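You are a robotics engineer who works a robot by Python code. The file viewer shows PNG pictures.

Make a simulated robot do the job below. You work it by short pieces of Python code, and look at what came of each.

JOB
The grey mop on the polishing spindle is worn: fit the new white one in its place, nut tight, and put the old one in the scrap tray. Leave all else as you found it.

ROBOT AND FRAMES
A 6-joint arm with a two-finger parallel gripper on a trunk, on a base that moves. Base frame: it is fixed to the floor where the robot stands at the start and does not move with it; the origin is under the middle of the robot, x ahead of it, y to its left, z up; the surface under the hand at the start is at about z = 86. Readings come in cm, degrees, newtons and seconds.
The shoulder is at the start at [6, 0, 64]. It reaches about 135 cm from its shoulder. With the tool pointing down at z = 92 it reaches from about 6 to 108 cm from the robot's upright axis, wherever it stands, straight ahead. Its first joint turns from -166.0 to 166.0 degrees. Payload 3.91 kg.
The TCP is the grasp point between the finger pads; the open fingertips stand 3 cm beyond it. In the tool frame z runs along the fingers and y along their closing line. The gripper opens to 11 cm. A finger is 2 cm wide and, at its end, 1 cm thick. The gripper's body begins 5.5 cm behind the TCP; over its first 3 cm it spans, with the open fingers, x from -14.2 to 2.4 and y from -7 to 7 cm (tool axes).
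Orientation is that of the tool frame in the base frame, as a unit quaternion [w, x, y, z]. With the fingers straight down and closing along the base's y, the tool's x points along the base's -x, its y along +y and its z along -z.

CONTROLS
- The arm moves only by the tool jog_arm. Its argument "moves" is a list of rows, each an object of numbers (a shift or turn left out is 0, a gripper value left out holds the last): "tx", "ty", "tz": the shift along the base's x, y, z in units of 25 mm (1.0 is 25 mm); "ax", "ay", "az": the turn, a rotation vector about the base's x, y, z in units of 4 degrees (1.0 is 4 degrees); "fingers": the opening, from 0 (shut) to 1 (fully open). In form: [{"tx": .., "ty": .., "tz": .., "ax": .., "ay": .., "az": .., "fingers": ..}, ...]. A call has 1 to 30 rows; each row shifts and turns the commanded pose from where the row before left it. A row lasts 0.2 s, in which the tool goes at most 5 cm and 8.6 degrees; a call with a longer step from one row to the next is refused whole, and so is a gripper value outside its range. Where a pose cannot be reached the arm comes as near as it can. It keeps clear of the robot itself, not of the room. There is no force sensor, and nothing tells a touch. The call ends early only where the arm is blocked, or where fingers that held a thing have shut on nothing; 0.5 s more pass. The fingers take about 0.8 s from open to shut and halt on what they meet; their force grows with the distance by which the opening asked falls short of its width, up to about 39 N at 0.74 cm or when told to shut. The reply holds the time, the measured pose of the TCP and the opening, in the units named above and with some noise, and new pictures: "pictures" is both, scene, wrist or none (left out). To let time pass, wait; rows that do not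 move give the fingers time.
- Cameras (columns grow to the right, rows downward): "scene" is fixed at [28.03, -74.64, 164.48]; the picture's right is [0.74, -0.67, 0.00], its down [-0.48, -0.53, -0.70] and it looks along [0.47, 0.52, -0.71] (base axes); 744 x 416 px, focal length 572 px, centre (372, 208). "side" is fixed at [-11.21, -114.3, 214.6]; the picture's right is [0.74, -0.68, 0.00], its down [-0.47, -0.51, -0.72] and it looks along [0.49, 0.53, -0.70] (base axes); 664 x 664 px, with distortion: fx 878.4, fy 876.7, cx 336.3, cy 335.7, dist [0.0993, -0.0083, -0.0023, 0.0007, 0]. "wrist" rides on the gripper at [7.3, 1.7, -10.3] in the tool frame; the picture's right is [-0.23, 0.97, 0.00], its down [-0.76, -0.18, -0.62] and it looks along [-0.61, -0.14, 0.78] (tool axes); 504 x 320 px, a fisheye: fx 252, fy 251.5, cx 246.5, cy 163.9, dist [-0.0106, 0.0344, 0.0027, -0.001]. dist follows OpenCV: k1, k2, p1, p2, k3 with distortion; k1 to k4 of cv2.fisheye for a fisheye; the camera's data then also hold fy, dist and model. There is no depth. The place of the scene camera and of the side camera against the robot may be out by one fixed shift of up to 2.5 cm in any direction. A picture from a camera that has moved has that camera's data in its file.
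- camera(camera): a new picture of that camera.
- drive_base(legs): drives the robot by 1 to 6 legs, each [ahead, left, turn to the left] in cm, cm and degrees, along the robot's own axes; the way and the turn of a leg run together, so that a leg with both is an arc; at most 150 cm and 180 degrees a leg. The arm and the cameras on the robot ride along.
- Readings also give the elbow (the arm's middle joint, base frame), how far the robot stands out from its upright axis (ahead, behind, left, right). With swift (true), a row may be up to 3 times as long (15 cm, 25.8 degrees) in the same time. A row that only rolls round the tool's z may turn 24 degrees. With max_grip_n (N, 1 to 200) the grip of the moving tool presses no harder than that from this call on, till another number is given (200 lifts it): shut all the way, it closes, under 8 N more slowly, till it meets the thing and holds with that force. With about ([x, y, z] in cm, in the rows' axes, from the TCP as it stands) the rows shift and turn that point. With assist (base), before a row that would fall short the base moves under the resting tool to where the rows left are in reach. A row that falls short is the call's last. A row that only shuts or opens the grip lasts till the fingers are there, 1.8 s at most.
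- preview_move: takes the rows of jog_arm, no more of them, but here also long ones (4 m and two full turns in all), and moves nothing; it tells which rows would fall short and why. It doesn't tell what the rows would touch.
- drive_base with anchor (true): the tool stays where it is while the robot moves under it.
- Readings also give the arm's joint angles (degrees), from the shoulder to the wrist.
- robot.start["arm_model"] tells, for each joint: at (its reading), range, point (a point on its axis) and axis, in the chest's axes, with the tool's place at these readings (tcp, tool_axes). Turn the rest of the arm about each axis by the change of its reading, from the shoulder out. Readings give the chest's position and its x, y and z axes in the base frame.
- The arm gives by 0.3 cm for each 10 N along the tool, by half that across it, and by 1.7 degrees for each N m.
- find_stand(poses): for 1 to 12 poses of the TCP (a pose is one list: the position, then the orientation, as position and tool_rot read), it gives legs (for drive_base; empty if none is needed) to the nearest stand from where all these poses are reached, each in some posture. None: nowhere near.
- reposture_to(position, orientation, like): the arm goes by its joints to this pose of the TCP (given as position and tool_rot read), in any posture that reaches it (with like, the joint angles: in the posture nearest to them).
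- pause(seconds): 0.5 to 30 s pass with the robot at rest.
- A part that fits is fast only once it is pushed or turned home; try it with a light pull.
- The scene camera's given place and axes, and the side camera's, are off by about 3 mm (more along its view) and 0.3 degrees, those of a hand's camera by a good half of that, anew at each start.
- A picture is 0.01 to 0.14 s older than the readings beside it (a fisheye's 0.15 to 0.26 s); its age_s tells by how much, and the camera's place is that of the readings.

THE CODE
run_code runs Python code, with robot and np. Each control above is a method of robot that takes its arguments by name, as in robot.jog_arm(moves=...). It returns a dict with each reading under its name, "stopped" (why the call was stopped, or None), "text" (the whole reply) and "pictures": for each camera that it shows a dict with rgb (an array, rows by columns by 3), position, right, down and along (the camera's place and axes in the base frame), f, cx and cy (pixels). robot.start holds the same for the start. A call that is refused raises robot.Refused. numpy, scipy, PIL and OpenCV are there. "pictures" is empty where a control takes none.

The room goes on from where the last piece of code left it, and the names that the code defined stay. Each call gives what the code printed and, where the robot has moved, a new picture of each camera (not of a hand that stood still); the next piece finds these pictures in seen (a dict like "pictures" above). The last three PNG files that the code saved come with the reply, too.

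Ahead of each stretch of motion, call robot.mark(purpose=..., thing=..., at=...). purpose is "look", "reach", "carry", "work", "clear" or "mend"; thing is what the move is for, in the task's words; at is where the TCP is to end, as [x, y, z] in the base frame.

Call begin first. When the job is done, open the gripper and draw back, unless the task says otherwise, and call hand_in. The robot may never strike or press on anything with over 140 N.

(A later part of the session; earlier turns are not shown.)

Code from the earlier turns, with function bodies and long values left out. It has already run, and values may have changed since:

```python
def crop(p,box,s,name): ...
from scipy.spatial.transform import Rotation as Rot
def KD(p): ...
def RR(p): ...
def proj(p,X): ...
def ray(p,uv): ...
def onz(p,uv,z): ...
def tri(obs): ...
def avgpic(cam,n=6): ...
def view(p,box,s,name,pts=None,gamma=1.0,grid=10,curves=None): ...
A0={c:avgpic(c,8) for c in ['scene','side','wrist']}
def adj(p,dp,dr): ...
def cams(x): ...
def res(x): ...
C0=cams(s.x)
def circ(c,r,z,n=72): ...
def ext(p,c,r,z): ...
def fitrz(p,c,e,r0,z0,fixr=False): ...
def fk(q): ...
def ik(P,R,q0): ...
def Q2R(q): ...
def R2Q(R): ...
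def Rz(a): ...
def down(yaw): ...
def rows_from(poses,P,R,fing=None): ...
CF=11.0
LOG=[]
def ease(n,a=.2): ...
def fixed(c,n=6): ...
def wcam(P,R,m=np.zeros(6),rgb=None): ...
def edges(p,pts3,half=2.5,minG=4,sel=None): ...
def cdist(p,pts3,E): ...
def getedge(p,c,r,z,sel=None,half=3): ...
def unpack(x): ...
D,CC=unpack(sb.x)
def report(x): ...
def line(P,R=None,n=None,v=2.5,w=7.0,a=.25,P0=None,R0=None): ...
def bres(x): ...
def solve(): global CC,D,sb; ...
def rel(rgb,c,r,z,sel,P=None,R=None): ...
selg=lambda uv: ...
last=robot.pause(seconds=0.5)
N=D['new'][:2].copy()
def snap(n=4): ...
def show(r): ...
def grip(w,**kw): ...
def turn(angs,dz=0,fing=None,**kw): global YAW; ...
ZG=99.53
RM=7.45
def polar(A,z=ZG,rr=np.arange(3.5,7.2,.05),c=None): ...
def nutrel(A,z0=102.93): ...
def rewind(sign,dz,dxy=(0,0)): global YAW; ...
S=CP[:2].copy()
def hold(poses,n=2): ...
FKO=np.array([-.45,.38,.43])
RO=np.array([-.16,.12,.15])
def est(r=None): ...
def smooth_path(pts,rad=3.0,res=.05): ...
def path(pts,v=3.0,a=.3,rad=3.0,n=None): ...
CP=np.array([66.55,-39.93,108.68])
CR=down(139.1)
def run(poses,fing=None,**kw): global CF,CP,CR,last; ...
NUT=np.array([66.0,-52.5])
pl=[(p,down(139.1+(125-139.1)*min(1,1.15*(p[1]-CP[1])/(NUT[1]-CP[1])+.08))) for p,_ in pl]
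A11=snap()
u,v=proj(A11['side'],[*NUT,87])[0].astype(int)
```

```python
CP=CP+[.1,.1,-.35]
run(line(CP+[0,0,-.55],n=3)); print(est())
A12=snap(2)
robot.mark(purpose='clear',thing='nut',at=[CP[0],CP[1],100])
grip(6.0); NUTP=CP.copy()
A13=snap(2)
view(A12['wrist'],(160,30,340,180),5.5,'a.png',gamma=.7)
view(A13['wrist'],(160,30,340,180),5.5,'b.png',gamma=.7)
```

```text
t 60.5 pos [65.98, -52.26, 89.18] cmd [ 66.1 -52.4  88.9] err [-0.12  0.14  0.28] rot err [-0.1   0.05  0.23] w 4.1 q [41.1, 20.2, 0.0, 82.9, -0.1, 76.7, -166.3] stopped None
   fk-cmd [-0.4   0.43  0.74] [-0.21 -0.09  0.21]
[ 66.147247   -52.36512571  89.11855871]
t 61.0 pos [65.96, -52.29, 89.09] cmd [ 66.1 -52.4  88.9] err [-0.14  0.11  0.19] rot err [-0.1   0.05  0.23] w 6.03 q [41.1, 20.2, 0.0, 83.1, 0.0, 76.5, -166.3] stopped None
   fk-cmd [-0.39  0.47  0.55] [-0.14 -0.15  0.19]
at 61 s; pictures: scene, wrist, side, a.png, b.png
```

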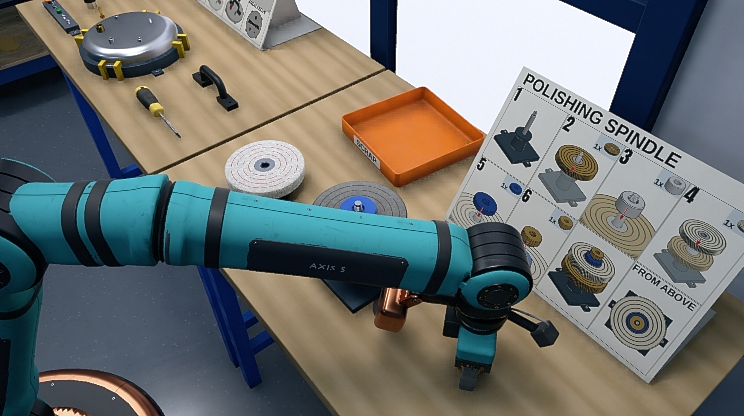

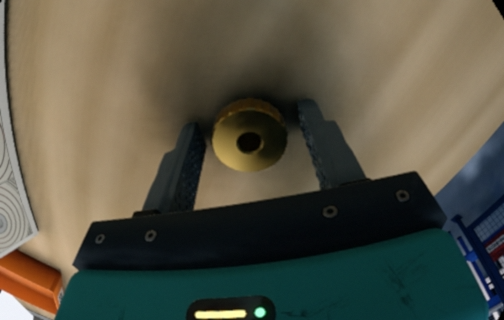

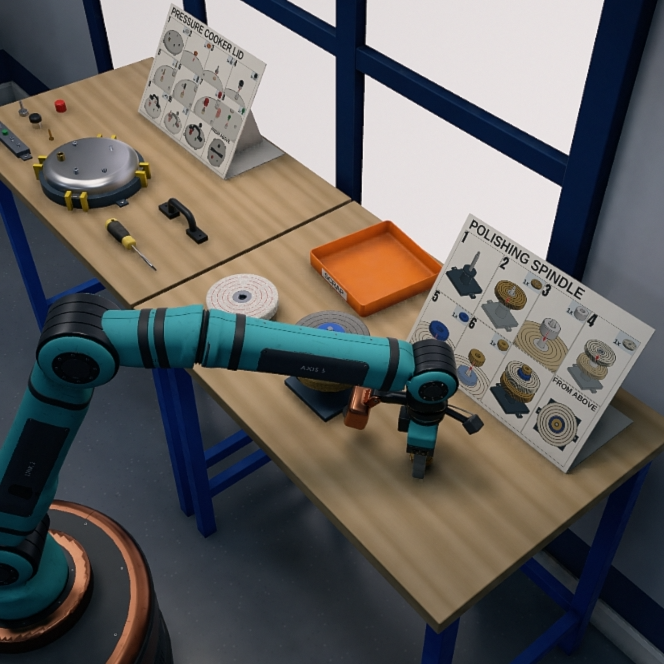

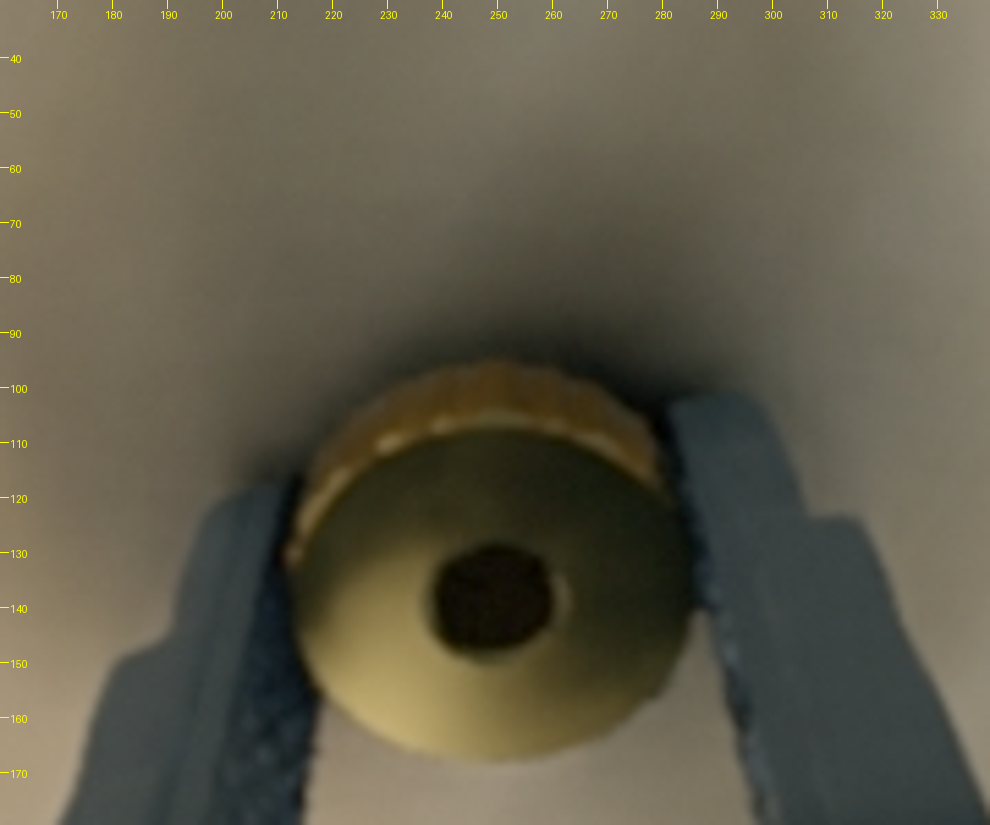

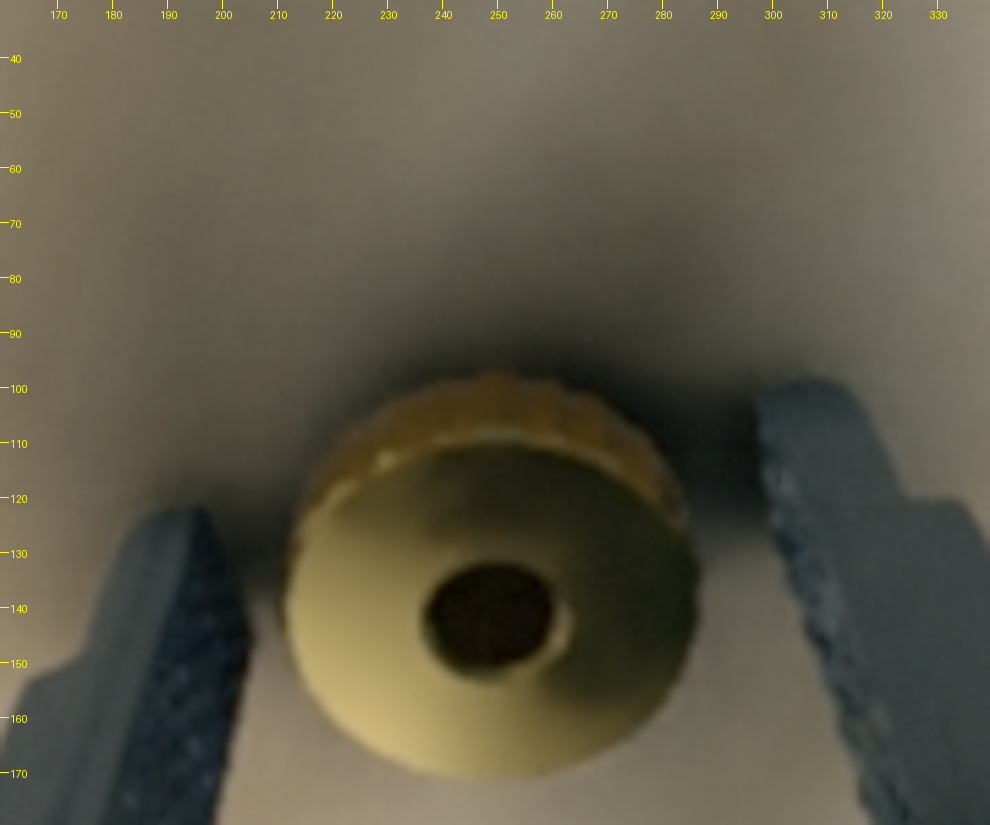

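```python
robot.mark(purpose='reach',thing='blue flange',at=[*S,102.75])
CP=CP+[.04,.04,0]
pl=path([[CP[0],CP[1],108.5],[*S,108.5],[*S,103.5]],v=3.2,rad=[7,3.5],a=.25); n=len(pl)
i0=[i for i,(p,_) in enumerate(pl) if p[2]>97.5][0]; m=n-i0-1
yaws=[125]*i0+list(125-80*ease(m,.15))+[45]
print(n,i0,np.round(np.diff(yaws),1))
pl=hold([(p,down(y)) for (p,_),y in zip(pl,yaws)],2)
run(pl,list(np.linspace(6,7.2,n))+[7.2]*2); YAW=45
print(est())
A14=snap(); selg2=lambda uv:uv[1]<95 or 205<uv[0]<300
print(rel(A14['wrist']['rgb'],S,RM,ZG,selg2))
view(A14['wrist'],(150,30,350,190),5.5,'a.png',gamma=.7,pts=np.vstack([circ(S,2.8,100.7),circ(S,.55,102.0,20)]))
view(A14['scene'],(315,160,405,250),10,'b.png',gamma=.6)
```

```text
19 5 [ 0.   0.   0.   0.  -1.9 -5.6 -7.2 -7.2 -7.2 -7.2 -7.2 -7.2 -7.2 -7.2
 -7.2 -5.6 -1.9  0. ]
t 65.3 pos [65.98, -28.23, 103.55] cmd [ 66.08 -28.14 103.5 ] err [-0.1  -0.09  0.05] rot err [0.04 0.51 0.43] w 7.21 q [25.2, 6.4, 0.0, 86.4, -0.1, 87.5, -70.6] stopped None
   fk-cmd [-0.36  0.15  0.34] [0.03 0.31 0.39]
[ 66.15290342 -28.35773205 103.40511722]
(array([ 66.12, -27.91,  99.56]), 39)
at 65 s; pictures: scene, wrist, side, a.png, b.png
```

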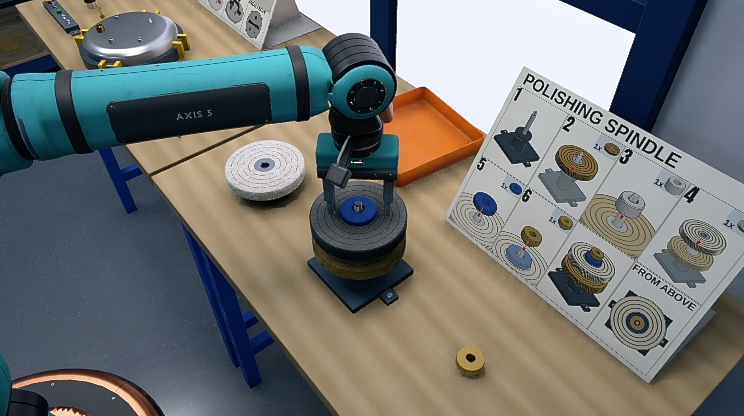

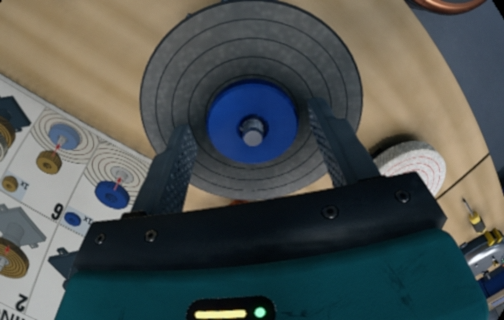

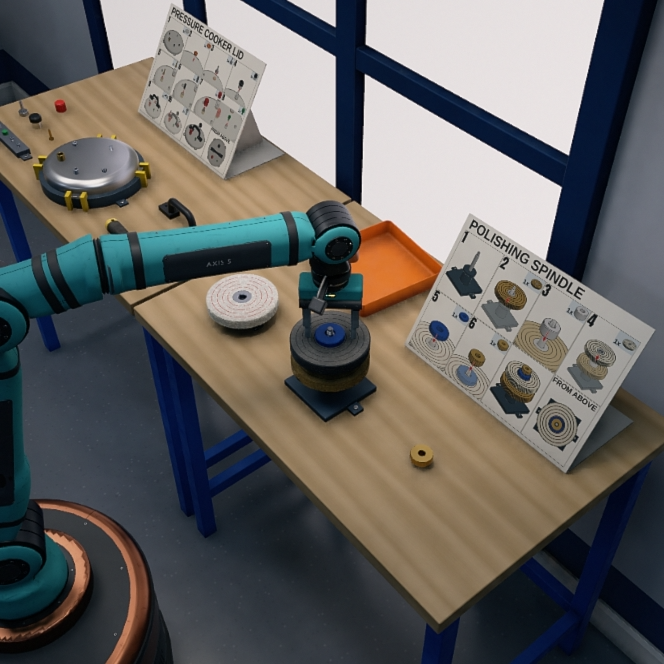

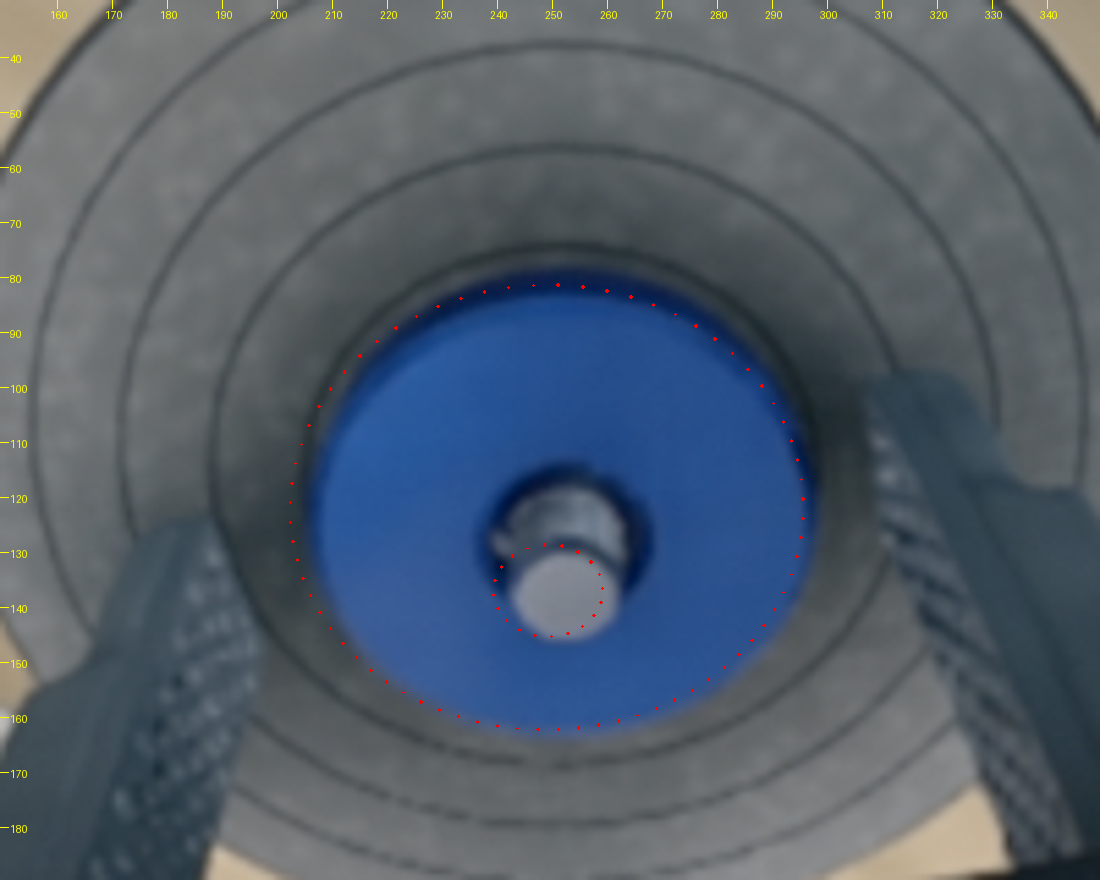

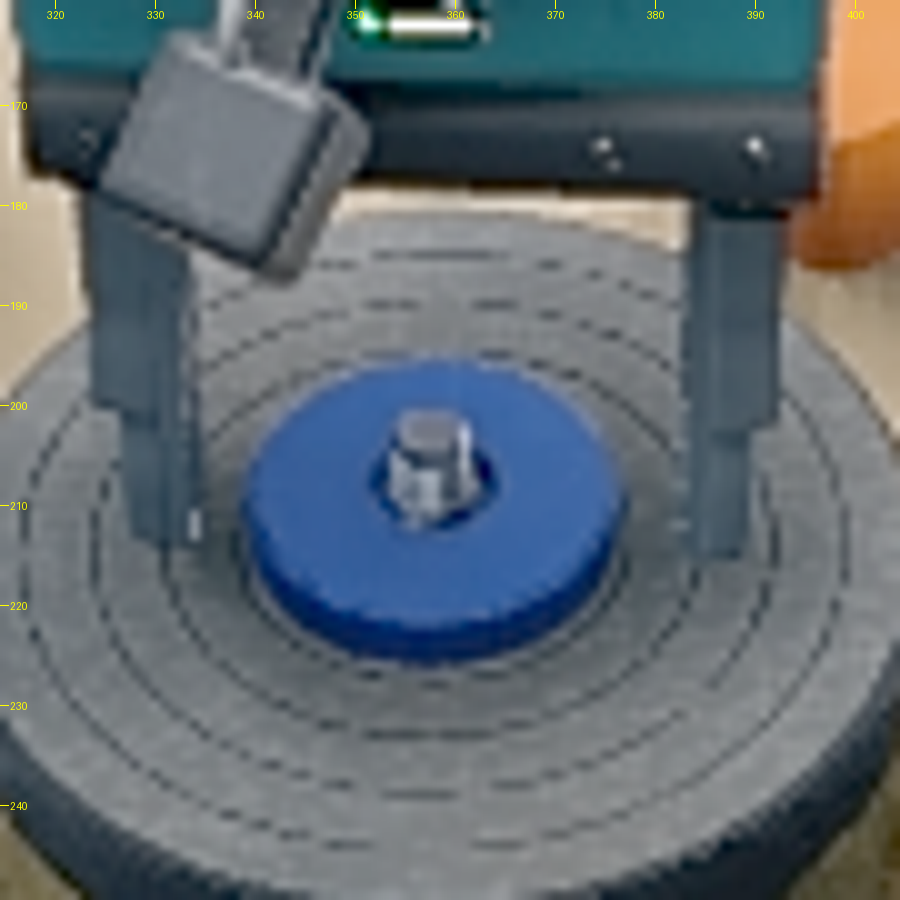

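```python
B=snap(10)
view(B['wrist'],(228,105,278,155),20,'a.png',gamma=.6)
view(B['side'],(315,318,345,345),30,'b.png',gamma=.6)
view(A0['wrist'],(266,68,298,100),28,'c.png',gamma=.6)
```

```text
at 65 s; pictures: a.png, b.png, c.png
```

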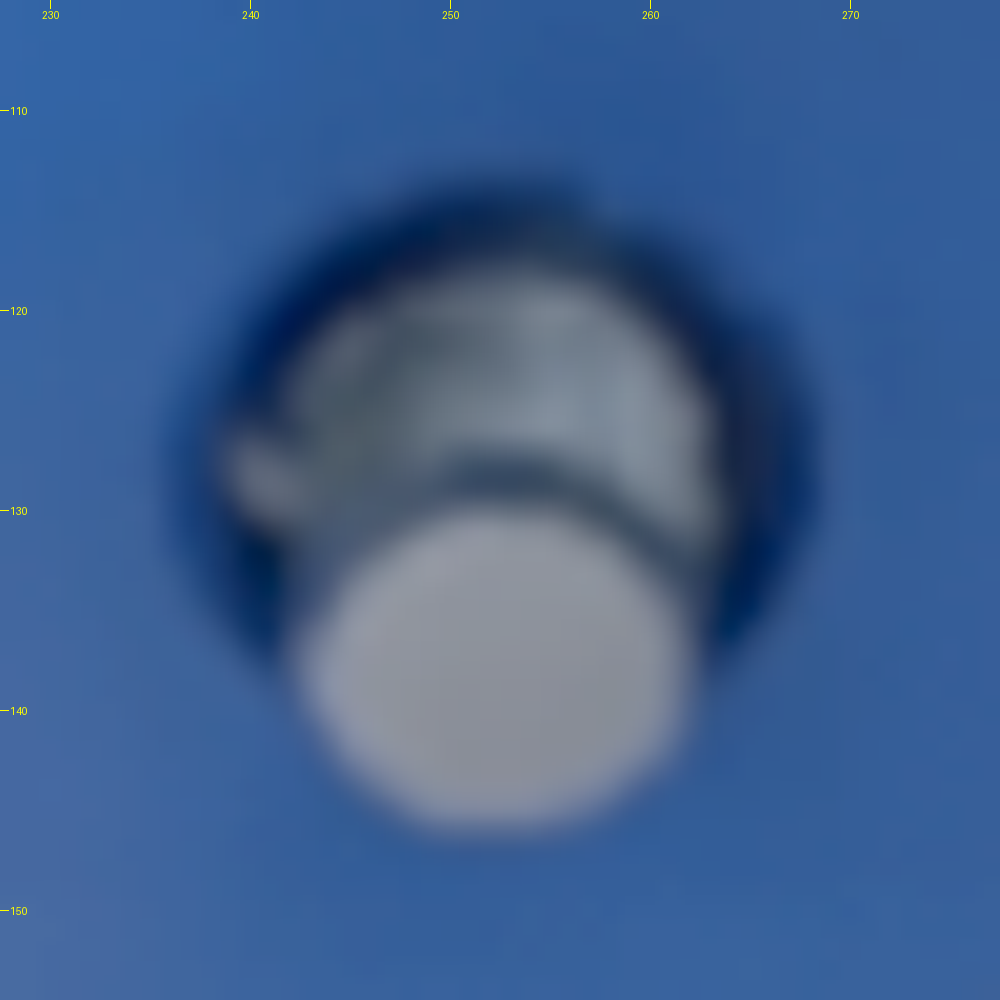

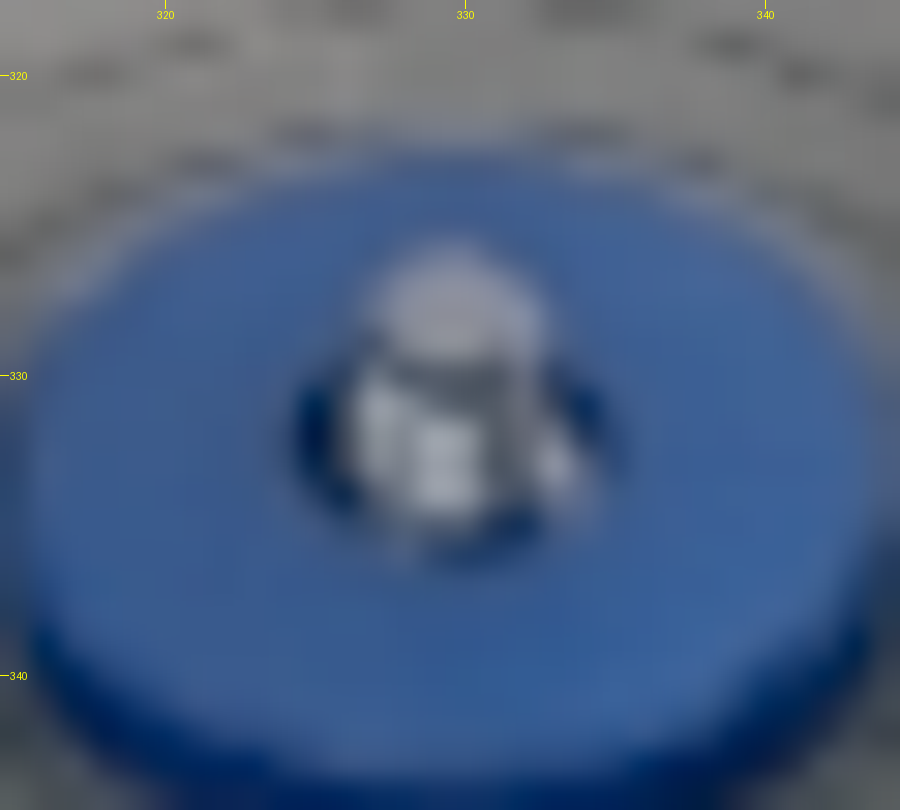

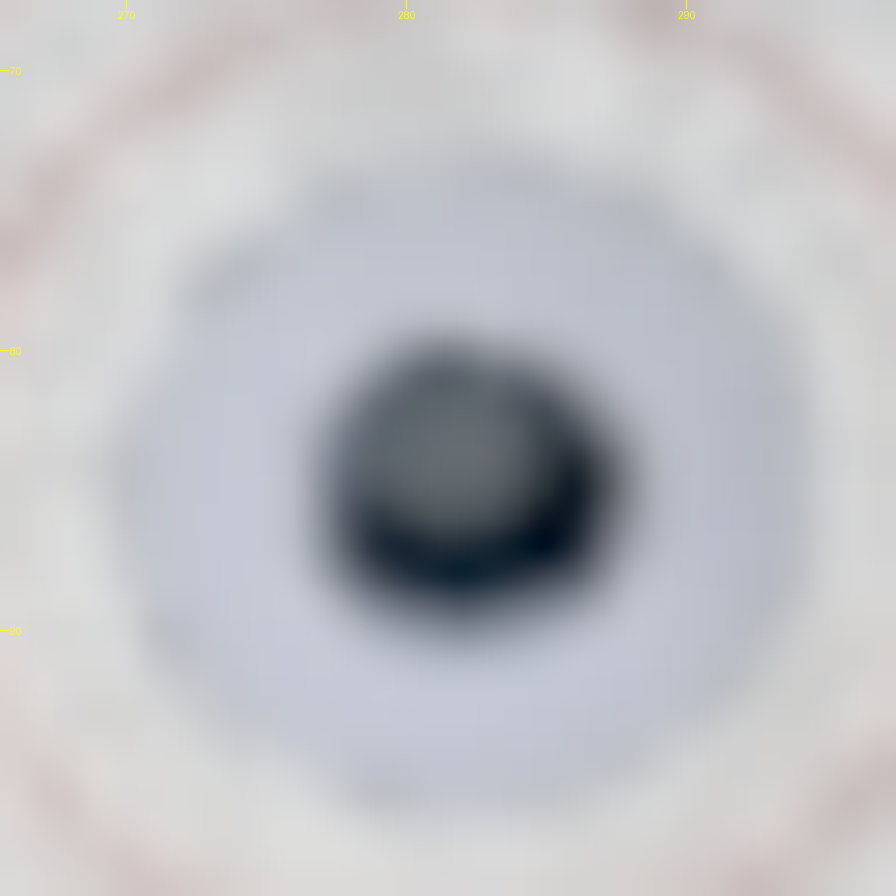

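```python
CP=CP-[.02,.22,.05]
run(line([*S,102.72],n=3),[7.0,6.7,6.4])
grip(0,max_grip_n=25)
A15=snap(2); print(rel(A15['wrist']['rgb'],S,RM,ZG,selg2))
FL=np.array([56.5,-13.0])
robot.mark(purpose='carry',thing='blue flange',at=[*FL,89.05])
run([(CP+[0,0,d],CR) for d in (.2,.7,1.5,2.5,3.5,4.2)])
A16=snap()
view(A15['wrist'],(150,30,350,190),5,'a.png',gamma=.7)
view(A16['wrist'],(150,30,350,190),5,'b.png',gamma=.7)
view(A16['scene'],(315,160,405,250),10,'c.png',gamma=.6)
```

```text
t 66.3 pos [66.05, -28.03, 102.97] cmd [ 66.08 -28.14 102.72] err [-0.03  0.11  0.25] rot err [ 0.04  0.51 -0.08] w 6.41 q [24.9, 6.2, 0.0, 87.4, -0.2, 86.6, -70.0] stopped None
   fk-cmd [-0.37  0.5   0.39] [-0.1   0.27  0.1 ]
t 67.0 pos [66.05, -28.07, 102.98] cmd [ 66.08 -28.14 102.72] err [-0.03  0.07  0.26] rot err [0.38 0.28 0.18] w 5.55 q [25.1, 6.2, 0.0, 87.4, 0.3, 86.6, -70.2] stopped None
   fk-cmd [-0.39  0.45  0.39] [0.35 0.05 0.07]
(array([ 66.08, -28.15,  99.48]), 33)
t 68.7 pos [66.0, -27.97, 107.03] cmd [ 66.08 -28.14 106.92] err [-0.08  0.17  0.11] rot err [ 0.42  0.18 -0.08] w 5.53 q [25.2, 6.4, 0.0, 82.7, 0.3, 91.1, -70.2] stopped None
   fk-cmd [-0.49  0.37  0.46] [ 0.35  0.05 -0.01]
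at 69 s; pictures: scene, wrist, side, a.png, b.png, c.png
```

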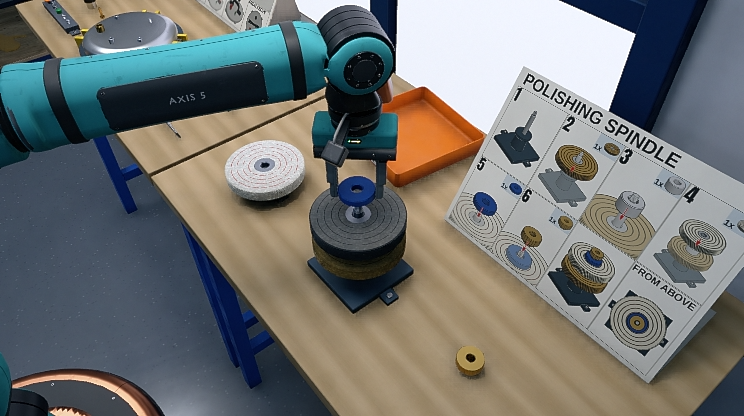

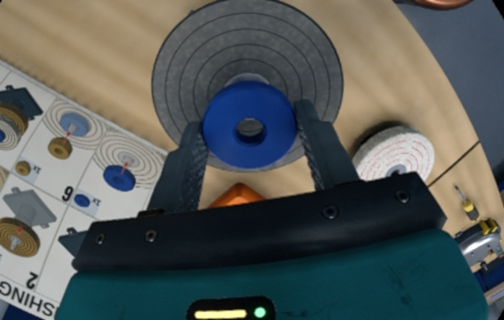

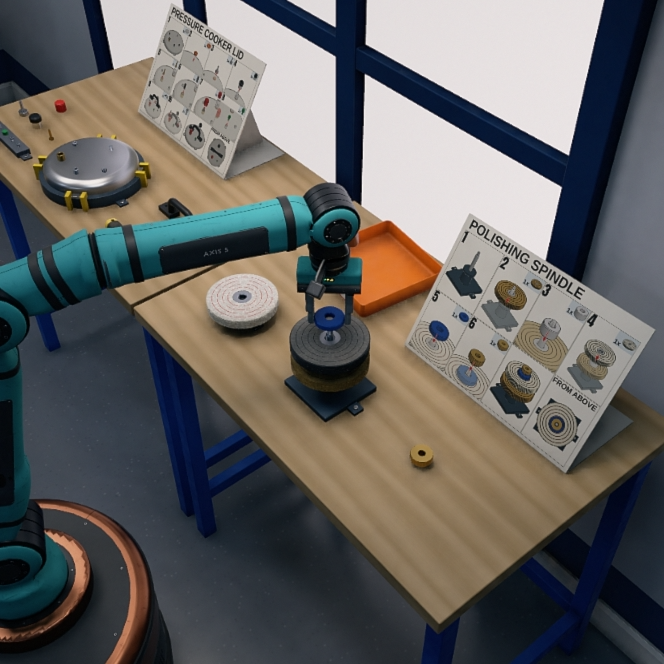

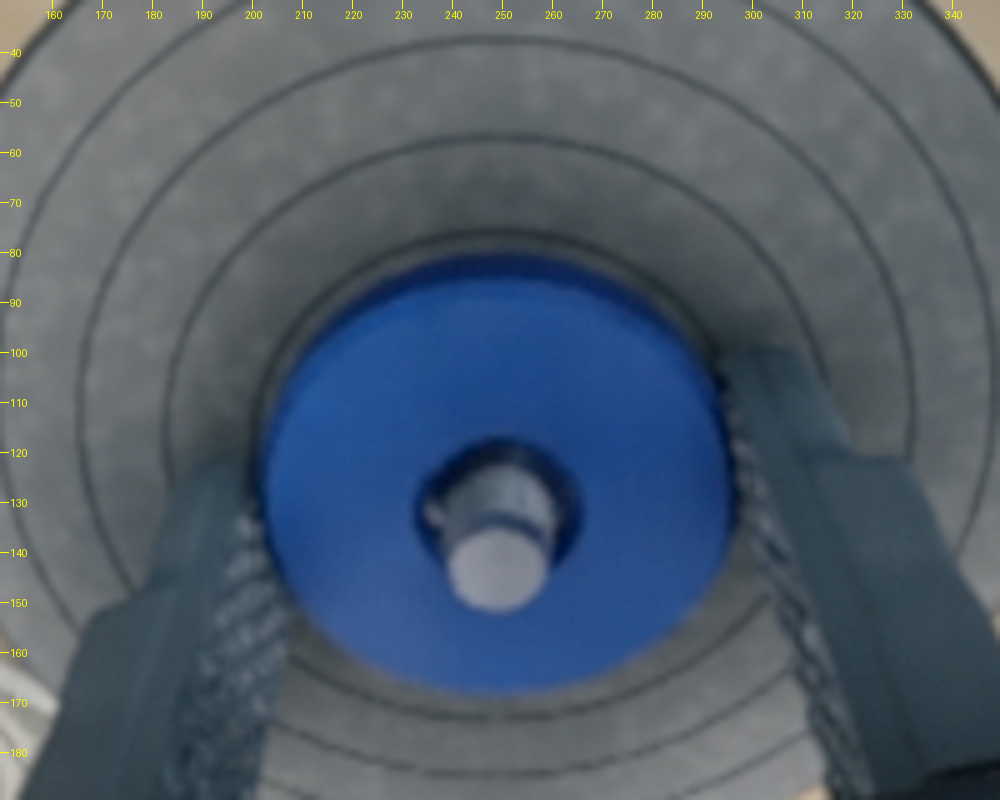

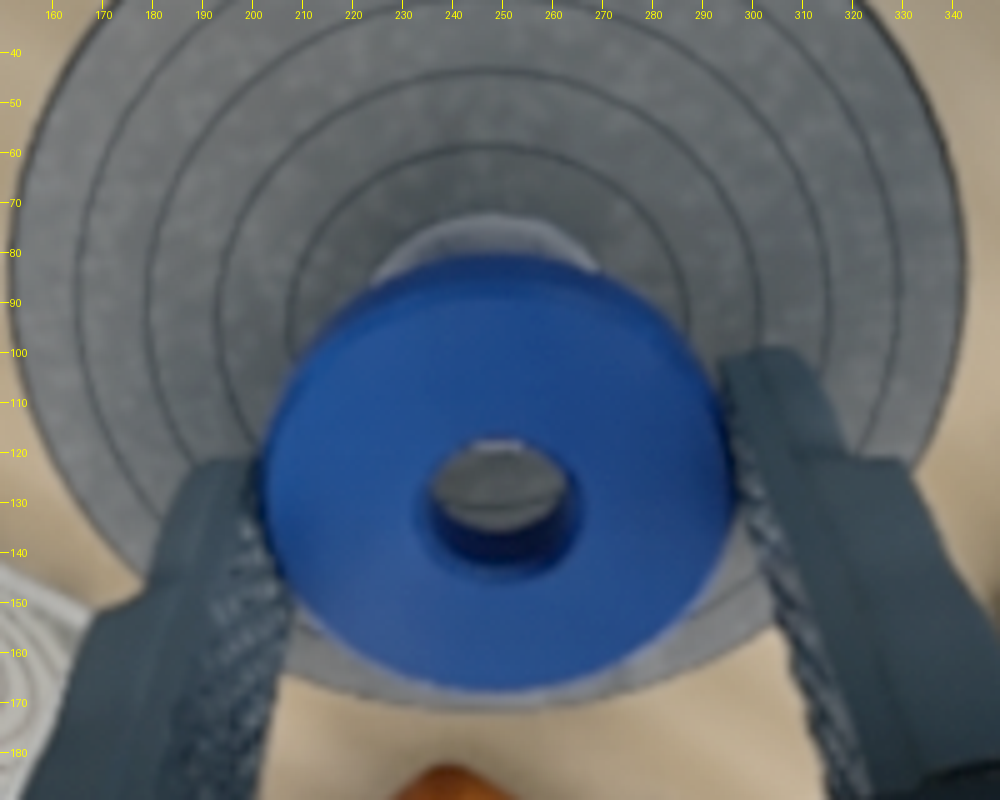

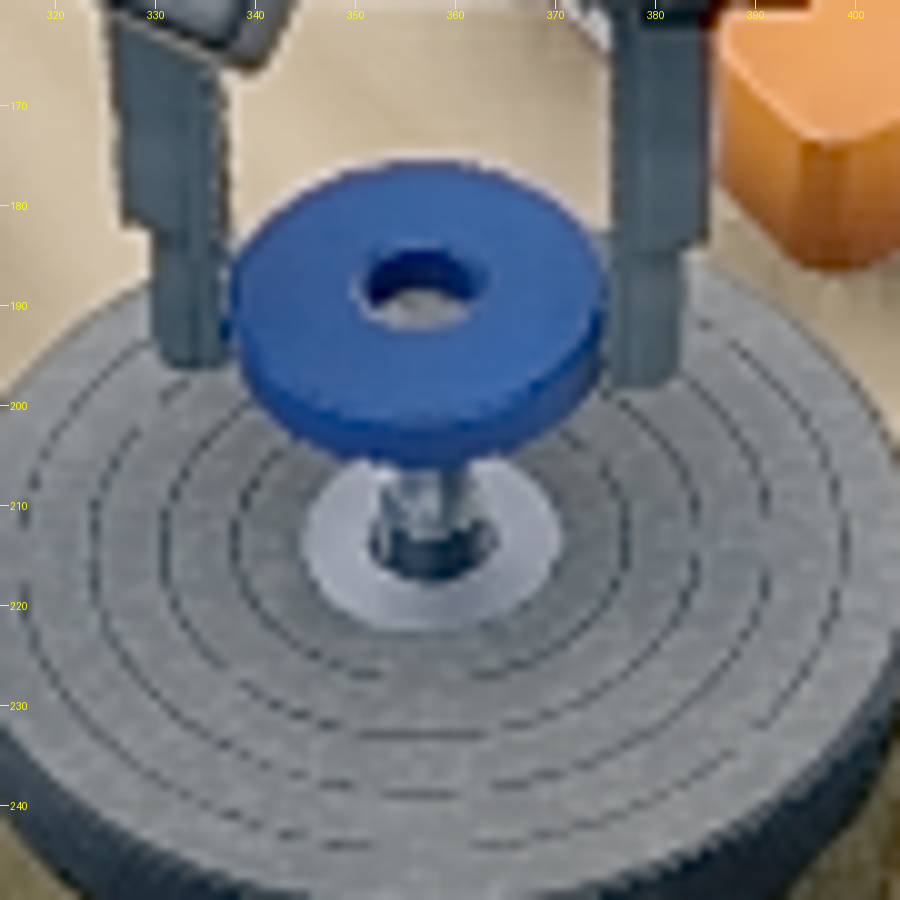

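```python
ZT=85.83
def boxpts(lo,hi,st=.8):
    g=[np.linspace(a,b,max(2,int((b-a)/st)+1)) for a,b in zip(lo,hi)]; X=np.stack(np.meshgrid(*g,indexing='ij'),-1).reshape(-1,3)
    return X[(np.isclose(X,lo)|np.isclose(X,hi)).any(1)]
GB={'body':np.vstack([boxpts([-2.4,-5.6,-10.5],[2.4,5.6,-5.5]),boxpts([-4.5,-2.2,-10.5],[-2.4,2.2,-6])]),
    'acc':boxpts([-14.4,-3.6,-14.5],[-8,3.6,-5.5]),'cam':boxpts([5.8,-.2,-14],[10.2,4,-8.8]),
    'neck':np.vstack([circ((0,0),3.8,z,24) for z in np.arange(-17,-10,1.)])}
def fingers(w):
    out=[]
    for s_ in (1,-1):
        X=np.vstack([boxpts([-1,w/2,.5],[1,w/2+1,3],.5),boxpts([-1,w/2,-5.5],[1,w/2+1.5,.5],.5),boxpts([-1.3,w/2,-7.3],[1.3,w/2+1.5,-5.5])]); X[:,1]*=s_; out.append(X)
    return np.vstack(out)
def sd_cyl(X,c,r,z0,z1):
    d=np.stack([np.hypot(X[:,0]-c[0],X[:,1]-c[1])-r,abs(X[:,2]-(z0+z1)/2)-(z1-z0)/2],1); return np.minimum(d.max(1),0)+np.linalg.norm(np.maximum(d,0),axis=1)
def sd_box(X,c,h,R):
    d=abs(R.inv().apply(X-np.array(c)))-h; return np.minimum(d.max(1),0)+np.linalg.norm(np.maximum(d,0),axis=1)
# tray rim corners
for c,uvs in [('scene',[(341.5,118),(396.5,174.5),(422,86),(488,137.5)]),('side',[(310,251.5),(362,306),(387.5,220),(444,267)])]:
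    print(c,[np.round(onz(C0[c],uv,89.2)[:2],1).tolist() for uv in uvs])
print(tri([(CC['scene'],(397,173)),(CC['side'],(362.5,304.7)),(CC[0],(209,181))]))
TC=np.array([97.3,-9.2]); TA=-10.5; TH=10.7; TZ=89.3
def sd_tray(X):
    R=Rz(TA); ds=[sd_box(X,[*TC,ZT+.15],[TH,TH,.15],R)]
    for e,h in [((TH-.15,0),(.15,TH)),((-TH+.15,0),(.15,TH)),((0,TH-.15),(TH,.15)),((0,-TH+.15),(TH,.15))]:
        ds.append(sd_box(X,np.array([*TC,(ZT+TZ)/2])+R.apply([*e,0]),[*h,(TZ-ZT)/2],R))
    return np.min(ds,0)
OB={'table':lambda X:sd_box(X,[80.5,-1.6,ZT-3],[31.5,150,3],Rz(-3)),
'plate':lambda X:sd_box(X,[*S,ZT+.5],[6.5,8.8,.6],Rz(-3)),
'brown':lambda X:sd_cyl(X,S,7.5,92.6,94.95),'grey':lambda X:sd_cyl(X,S,7.5,97.3,99.55),'spindle':lambda X:np.minimum(sd_cyl(X,S,.7,86,102),sd_cyl(X,S,2.2,86,97.25)),
'new':lambda X:sd_cyl(X,N,7.5,88.7,90.95),'stand':lambda X:sd_cyl(X,N,4.5,ZT,88.7),'tray':sd_tray,
'sheet':lambda X:sd_box(X,[91.4,-51.2,99.1],[.4,21,15.3],Rz(-3)*Rot.from_euler('y',28.5,degrees=True)),
'flange':lambda X:sd_cyl(X,FL,2.8,ZT,ZT+1.25),'nut':lambda X:sd_cyl(X,NUT,2.1,ZT,ZT+2.1),
'tools':lambda X:sd_box(X,[68,33,ZT+2],[10,9,2],Rz(0)),'lid':lambda X:sd_cyl(X,(70,64),14,ZT,94)}
def check(poses,w,skip=(),q=None,extra=None,verbose=True,fskip=()):
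    q=np.array(last['joint angles'] if q is None else q,float); best={}; qs=[]
    for i,(P,R) in enumerate(poses):
        q=ik(P+FKO,R,q); qs.append(q); pts=fk(q)[2]-FKO
        parts={k:(P+R.apply(v),0) for k,v in GB.items()}; parts['fing']=(P+R.apply(fingers(w[i] if hasattr(w,'__len__') else w)),0)
        parts['arm']=(np.linspace(pts[4],pts[5],30),6.5)
        if extra is not None: parts['held']=(P+R.apply(extra),0)
        for k,(X,r_) in parts.items():
            for o,f in OB.items():
                if o in skip or (k=='fing' and o in fskip): continue
                d=f(X).min()-r_
                if d<best.get((k,o),(2.5,))[0]: best[(k,o)]=(round(float(d),2),i)
    qs=np.array(qs)
    if verbose: print('n',len(poses),'near',best); print('  q end',np.round(qs[-1]),'min',np.round(qs.min(0)),'max',np.round(qs.max(0)),'max step',np.round(abs(np.diff(qs,axis=0)).max(0)) if len(qs)>1 else '')
    return qs
plF=path([[*FL,107],[*FL,89.0]],v=3.0,rad=6)
qs=check(plF,5.5,skip=['flange'])
def side(psi,tilt=0):
    z=np.array([np.cos(np.radians(psi))*np.cos(np.radians(tilt)),np.sin(np.radians(psi))*np.cos(np.radians(tilt)),-np.sin(np.radians(tilt))])
    x=np.array([np.sin(np.radians(psi)),-np.cos(np.radians(psi)),0]); return Rot.from_matrix(np.stack([x,np.cross(z,x),z],1))
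def hd(psi): return np.array([np.cos(np.radians(psi)),np.sin(np.radians(psi)),0])
print(np.degrees((side(-45,90)*down(45).inv()).magnitude()))
PS=-45; ZM=98.42
pre=np.array([*S,ZM])-hd(PS)*12.5; print(pre)
L,f=smooth_path([[*FL,89],[*FL,99.5],pre],5); ts=ease(20,.2)
def sstep(t,a,b): t=np.clip((t-a)/(b-a),0,1); return t*t*(3-2*t)
def lstep(t,a,b): return np.clip((t-a)/(b-a),0,1)
plH=[(f(L*min(1,t**.7)),side(PS,90*(1-lstep(t,.1,1)))) for t in ts]
qs2=check(plH,6,q=qs[-1],fskip=['flange'])
print(robot.preview_move(moves=rows_from(plF[3::4]+plF[-1:]+plH,CP,CR))['text'])
```

```text
scene [[88.4, 2.9], [84.7, -17.7], [109.5, -0.2], [106.1, -22.3]]
side [[88.5, 3.0], [84.5, -17.9], [109.5, -0.4], [106.5, -20.9]]
(array([ 84.5049556 , -18.06712974,  89.81604645]), [array([0.2, 0.3]), array([-0. , -0.5]), array([-0. , -0.2])])
n 17 near {('fing', 'spindle'): (1.93, 2), ('fing', 'table'): (0.17, 16)}
  q end [ 14.  -6.   0. 115.   0.  71. -59.] min [ 14.  -8.   0.  83.   0.  71. -70.] max [ 25.   6.   0. 115.   0.  91. -59.] max step [2. 2. 0. 3. 0. 3. 2.]
3.5083546492674376e-15
[ 57.24116524 -19.30116524  98.42      ]
n 20 near {('fing', 'table'): (0.66, 0), ('fing', 'brown'): (2.0, 19)}
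  q end [   7.  -17.    0.  137. -123.   47.   43.] min [   5.  -20.    0.  113. -123.   37.  -59.] max [ 14.  -6.   0. 137.   0.  73.  43.] max step [ 1.  2.  0.  2. 13.  4. 12.]
every row is in reach
at 69 s; pictures: scene, wrist, side
```

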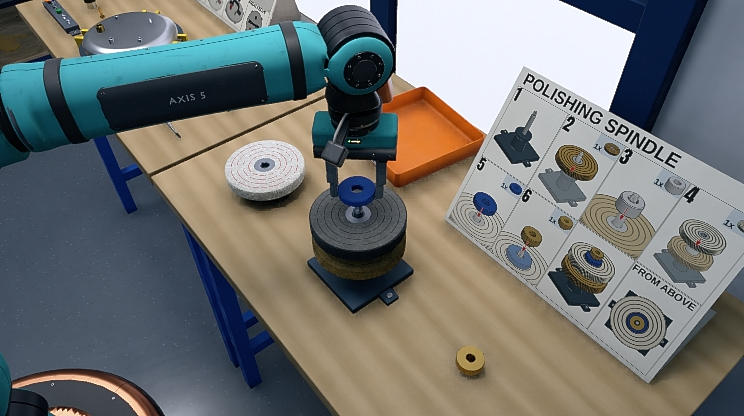

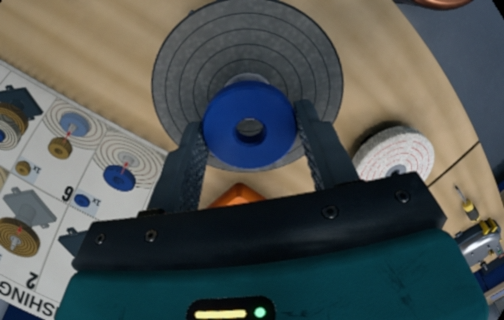

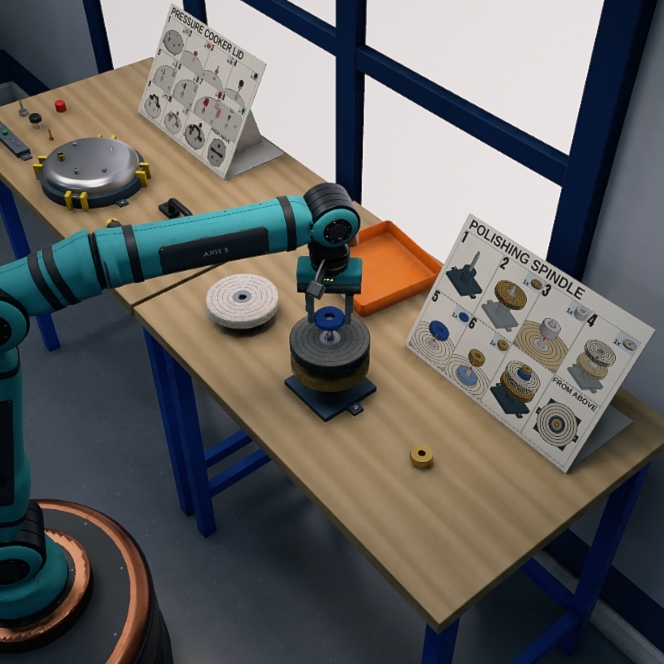

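```python
run(plF); print(est())
A17=snap(2)
robot.mark(purpose='clear',thing='blue flange',at=[*FL,93])
grip(7.0); FLP=CP.copy()
A18=snap(2); print(est())
view(A17['wrist'],(150,30,350,190),4,'a.png',gamma=.7)
view(A18['wrist'],(150,30,350,190),4,'b.png',gamma=.7)
view(A18['scene'],(335,185,385,230),18,'c.png',gamma=.6)
```

```text
t 72.4 pos [56.31, -12.8, 89.15] cmd [ 56.5 -13.   89. ] err [-0.19  0.2   0.15] rot err [0.27 0.24 0.18] w 5.53 q [14.3, -5.8, 0.0, 115.0, 0.2, 70.9, -59.5] stopped None
   fk-cmd [-0.28  0.42  0.32] [0.2  0.05 0.12]
[ 56.56946864 -12.94099614  88.94275339]
t 73.0 pos [56.3, -12.75, 89.13] cmd [ 56.5 -13.   89. ] err [-0.2   0.25  0.13] rot err [0.38 0.28 0.18] w 7.01 q [14.3, -5.8, 0.0, 115.0, 0.2, 70.9, -59.4] stopped None
   fk-cmd [-0.28  0.42  0.32] [0.2  0.05 0.02]
[ 56.56447151 -12.91599734  88.93275338]
at 73 s; pictures: scene, wrist, side, a.png, b.png, c.png
```

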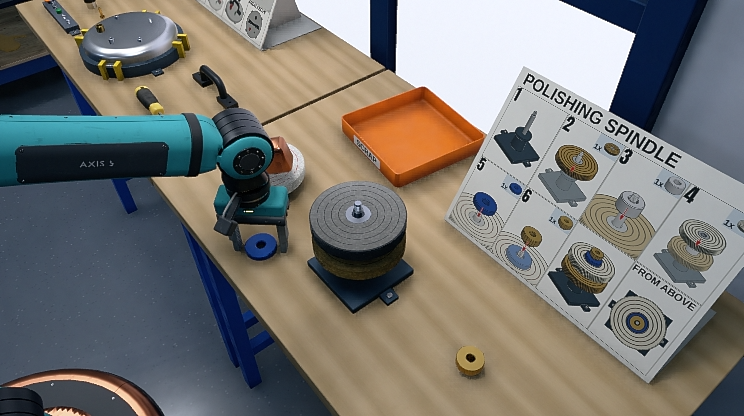

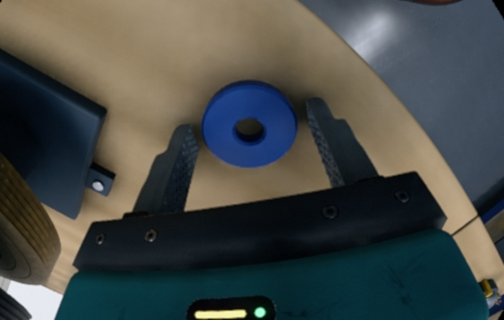

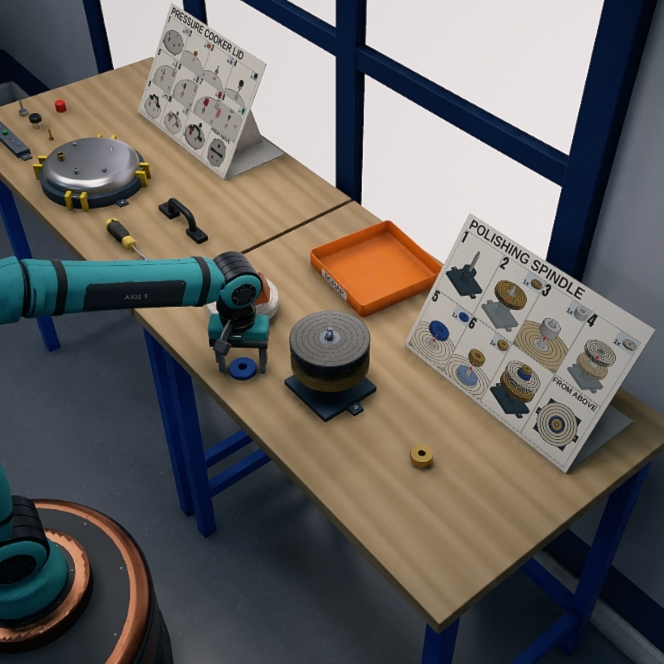

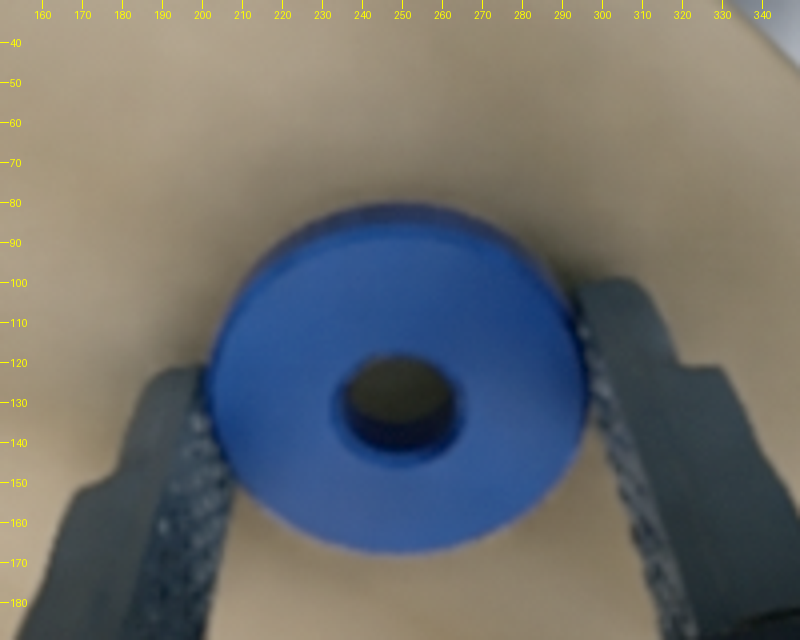

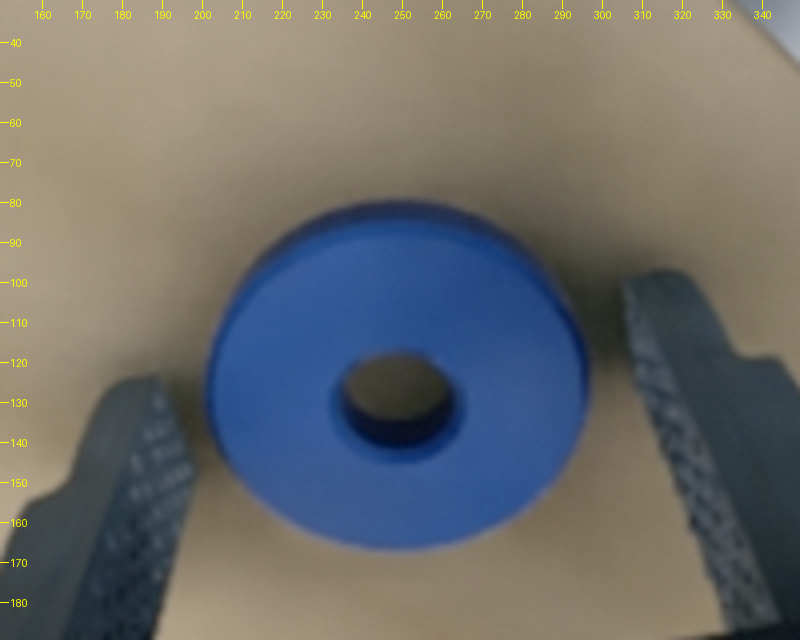

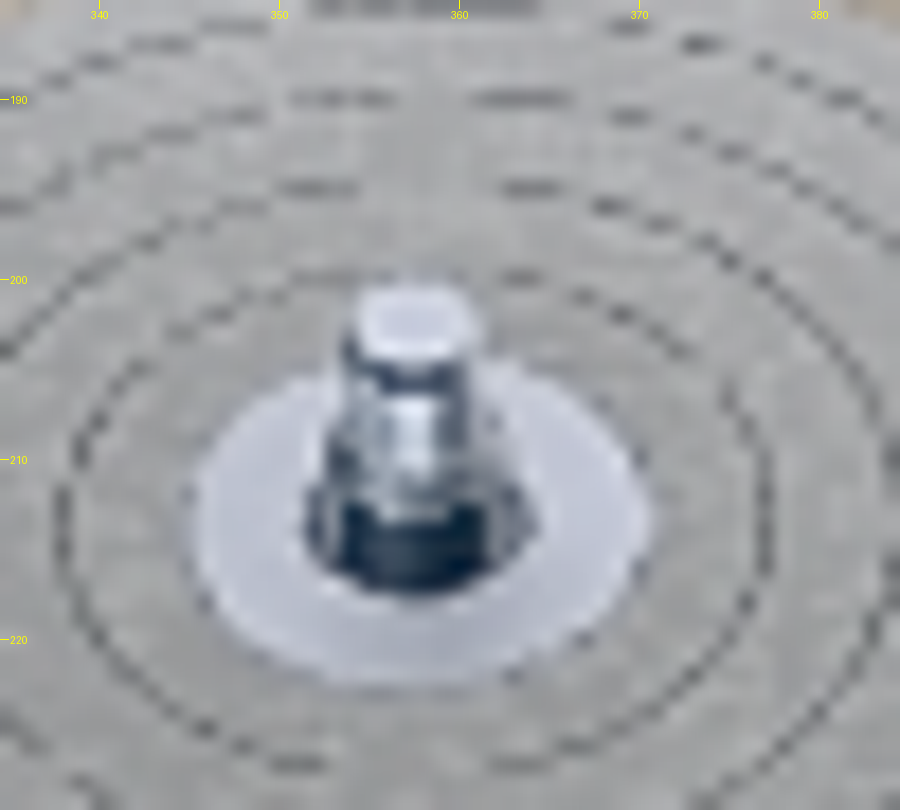

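```python
GD=8.0   # TCP distance from the mop's centre when gripped
gp=np.array([*S,ZM])-hd(PS)*GD
robot.mark(purpose='reach',thing='grey mop',at=gp.round(1).tolist())
L,f=smooth_path([CP,[*FL,99.0],pre],5); n=20
plH=[(f(L*a_),side(PS,90*(1-b_))) for a_,b_ in zip(np.sin(ease(n,.1)*np.pi/2),np.r_[0,0,ease(n-2,.2)])]
fw=list(7-3.6*sstep(np.linspace(0,1,n),.25,.9))
check(plH,fw)
run(hold(plH,2),fw+fw[-1:]*2); print(est())
A19=snap()
rings=lambda: np.vstack([circ(S,RM,z) for z in (99.53,97.3,94.92,92.7)])
view(A19['wrist'],(130,0,370,200),5,'a.png',gamma=.6,pts=rings())
view(A19['scene'],(240,130,410,290),6,'b.png',gamma=.6)
```

```text
n 20 near {('fing', 'table'): (0.48, 0), ('fing', 'plate'): (2.38, 0), ('fing', 'flange'): (0.7, 0), ('fing', 'grey'): (1.97, 14), ('fing', 'brown'): (2.14, 19)}
  q end [   7.  -17.    0.  137. -123.   47.   43.] min [   7.  -19.    0.  113. -123.   35.  -59.] max [ 14.  -6.   0. 137.   0.  73.  43.] max step [ 1.  2.  0.  2. 14.  4. 13.]
t 78.4 pos [57.1, -19.03, 98.5] cmd [ 57.24 -19.3   98.42] err [-0.14  0.27  0.08] rot err [-0.05  0.33 -0.1 ] w 3.36 q [7.1, -17.0, 0.0, 137.1, -122.7, 47.0, 43.0] stopped None
   fk-cmd [-0.26  0.39  0.17] [-0.18  0.21 -0.08]
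[ 57.34506613 -19.22283335  98.25626838]
at 78 s; pictures: scene, wrist, side, a.png, b.png
```

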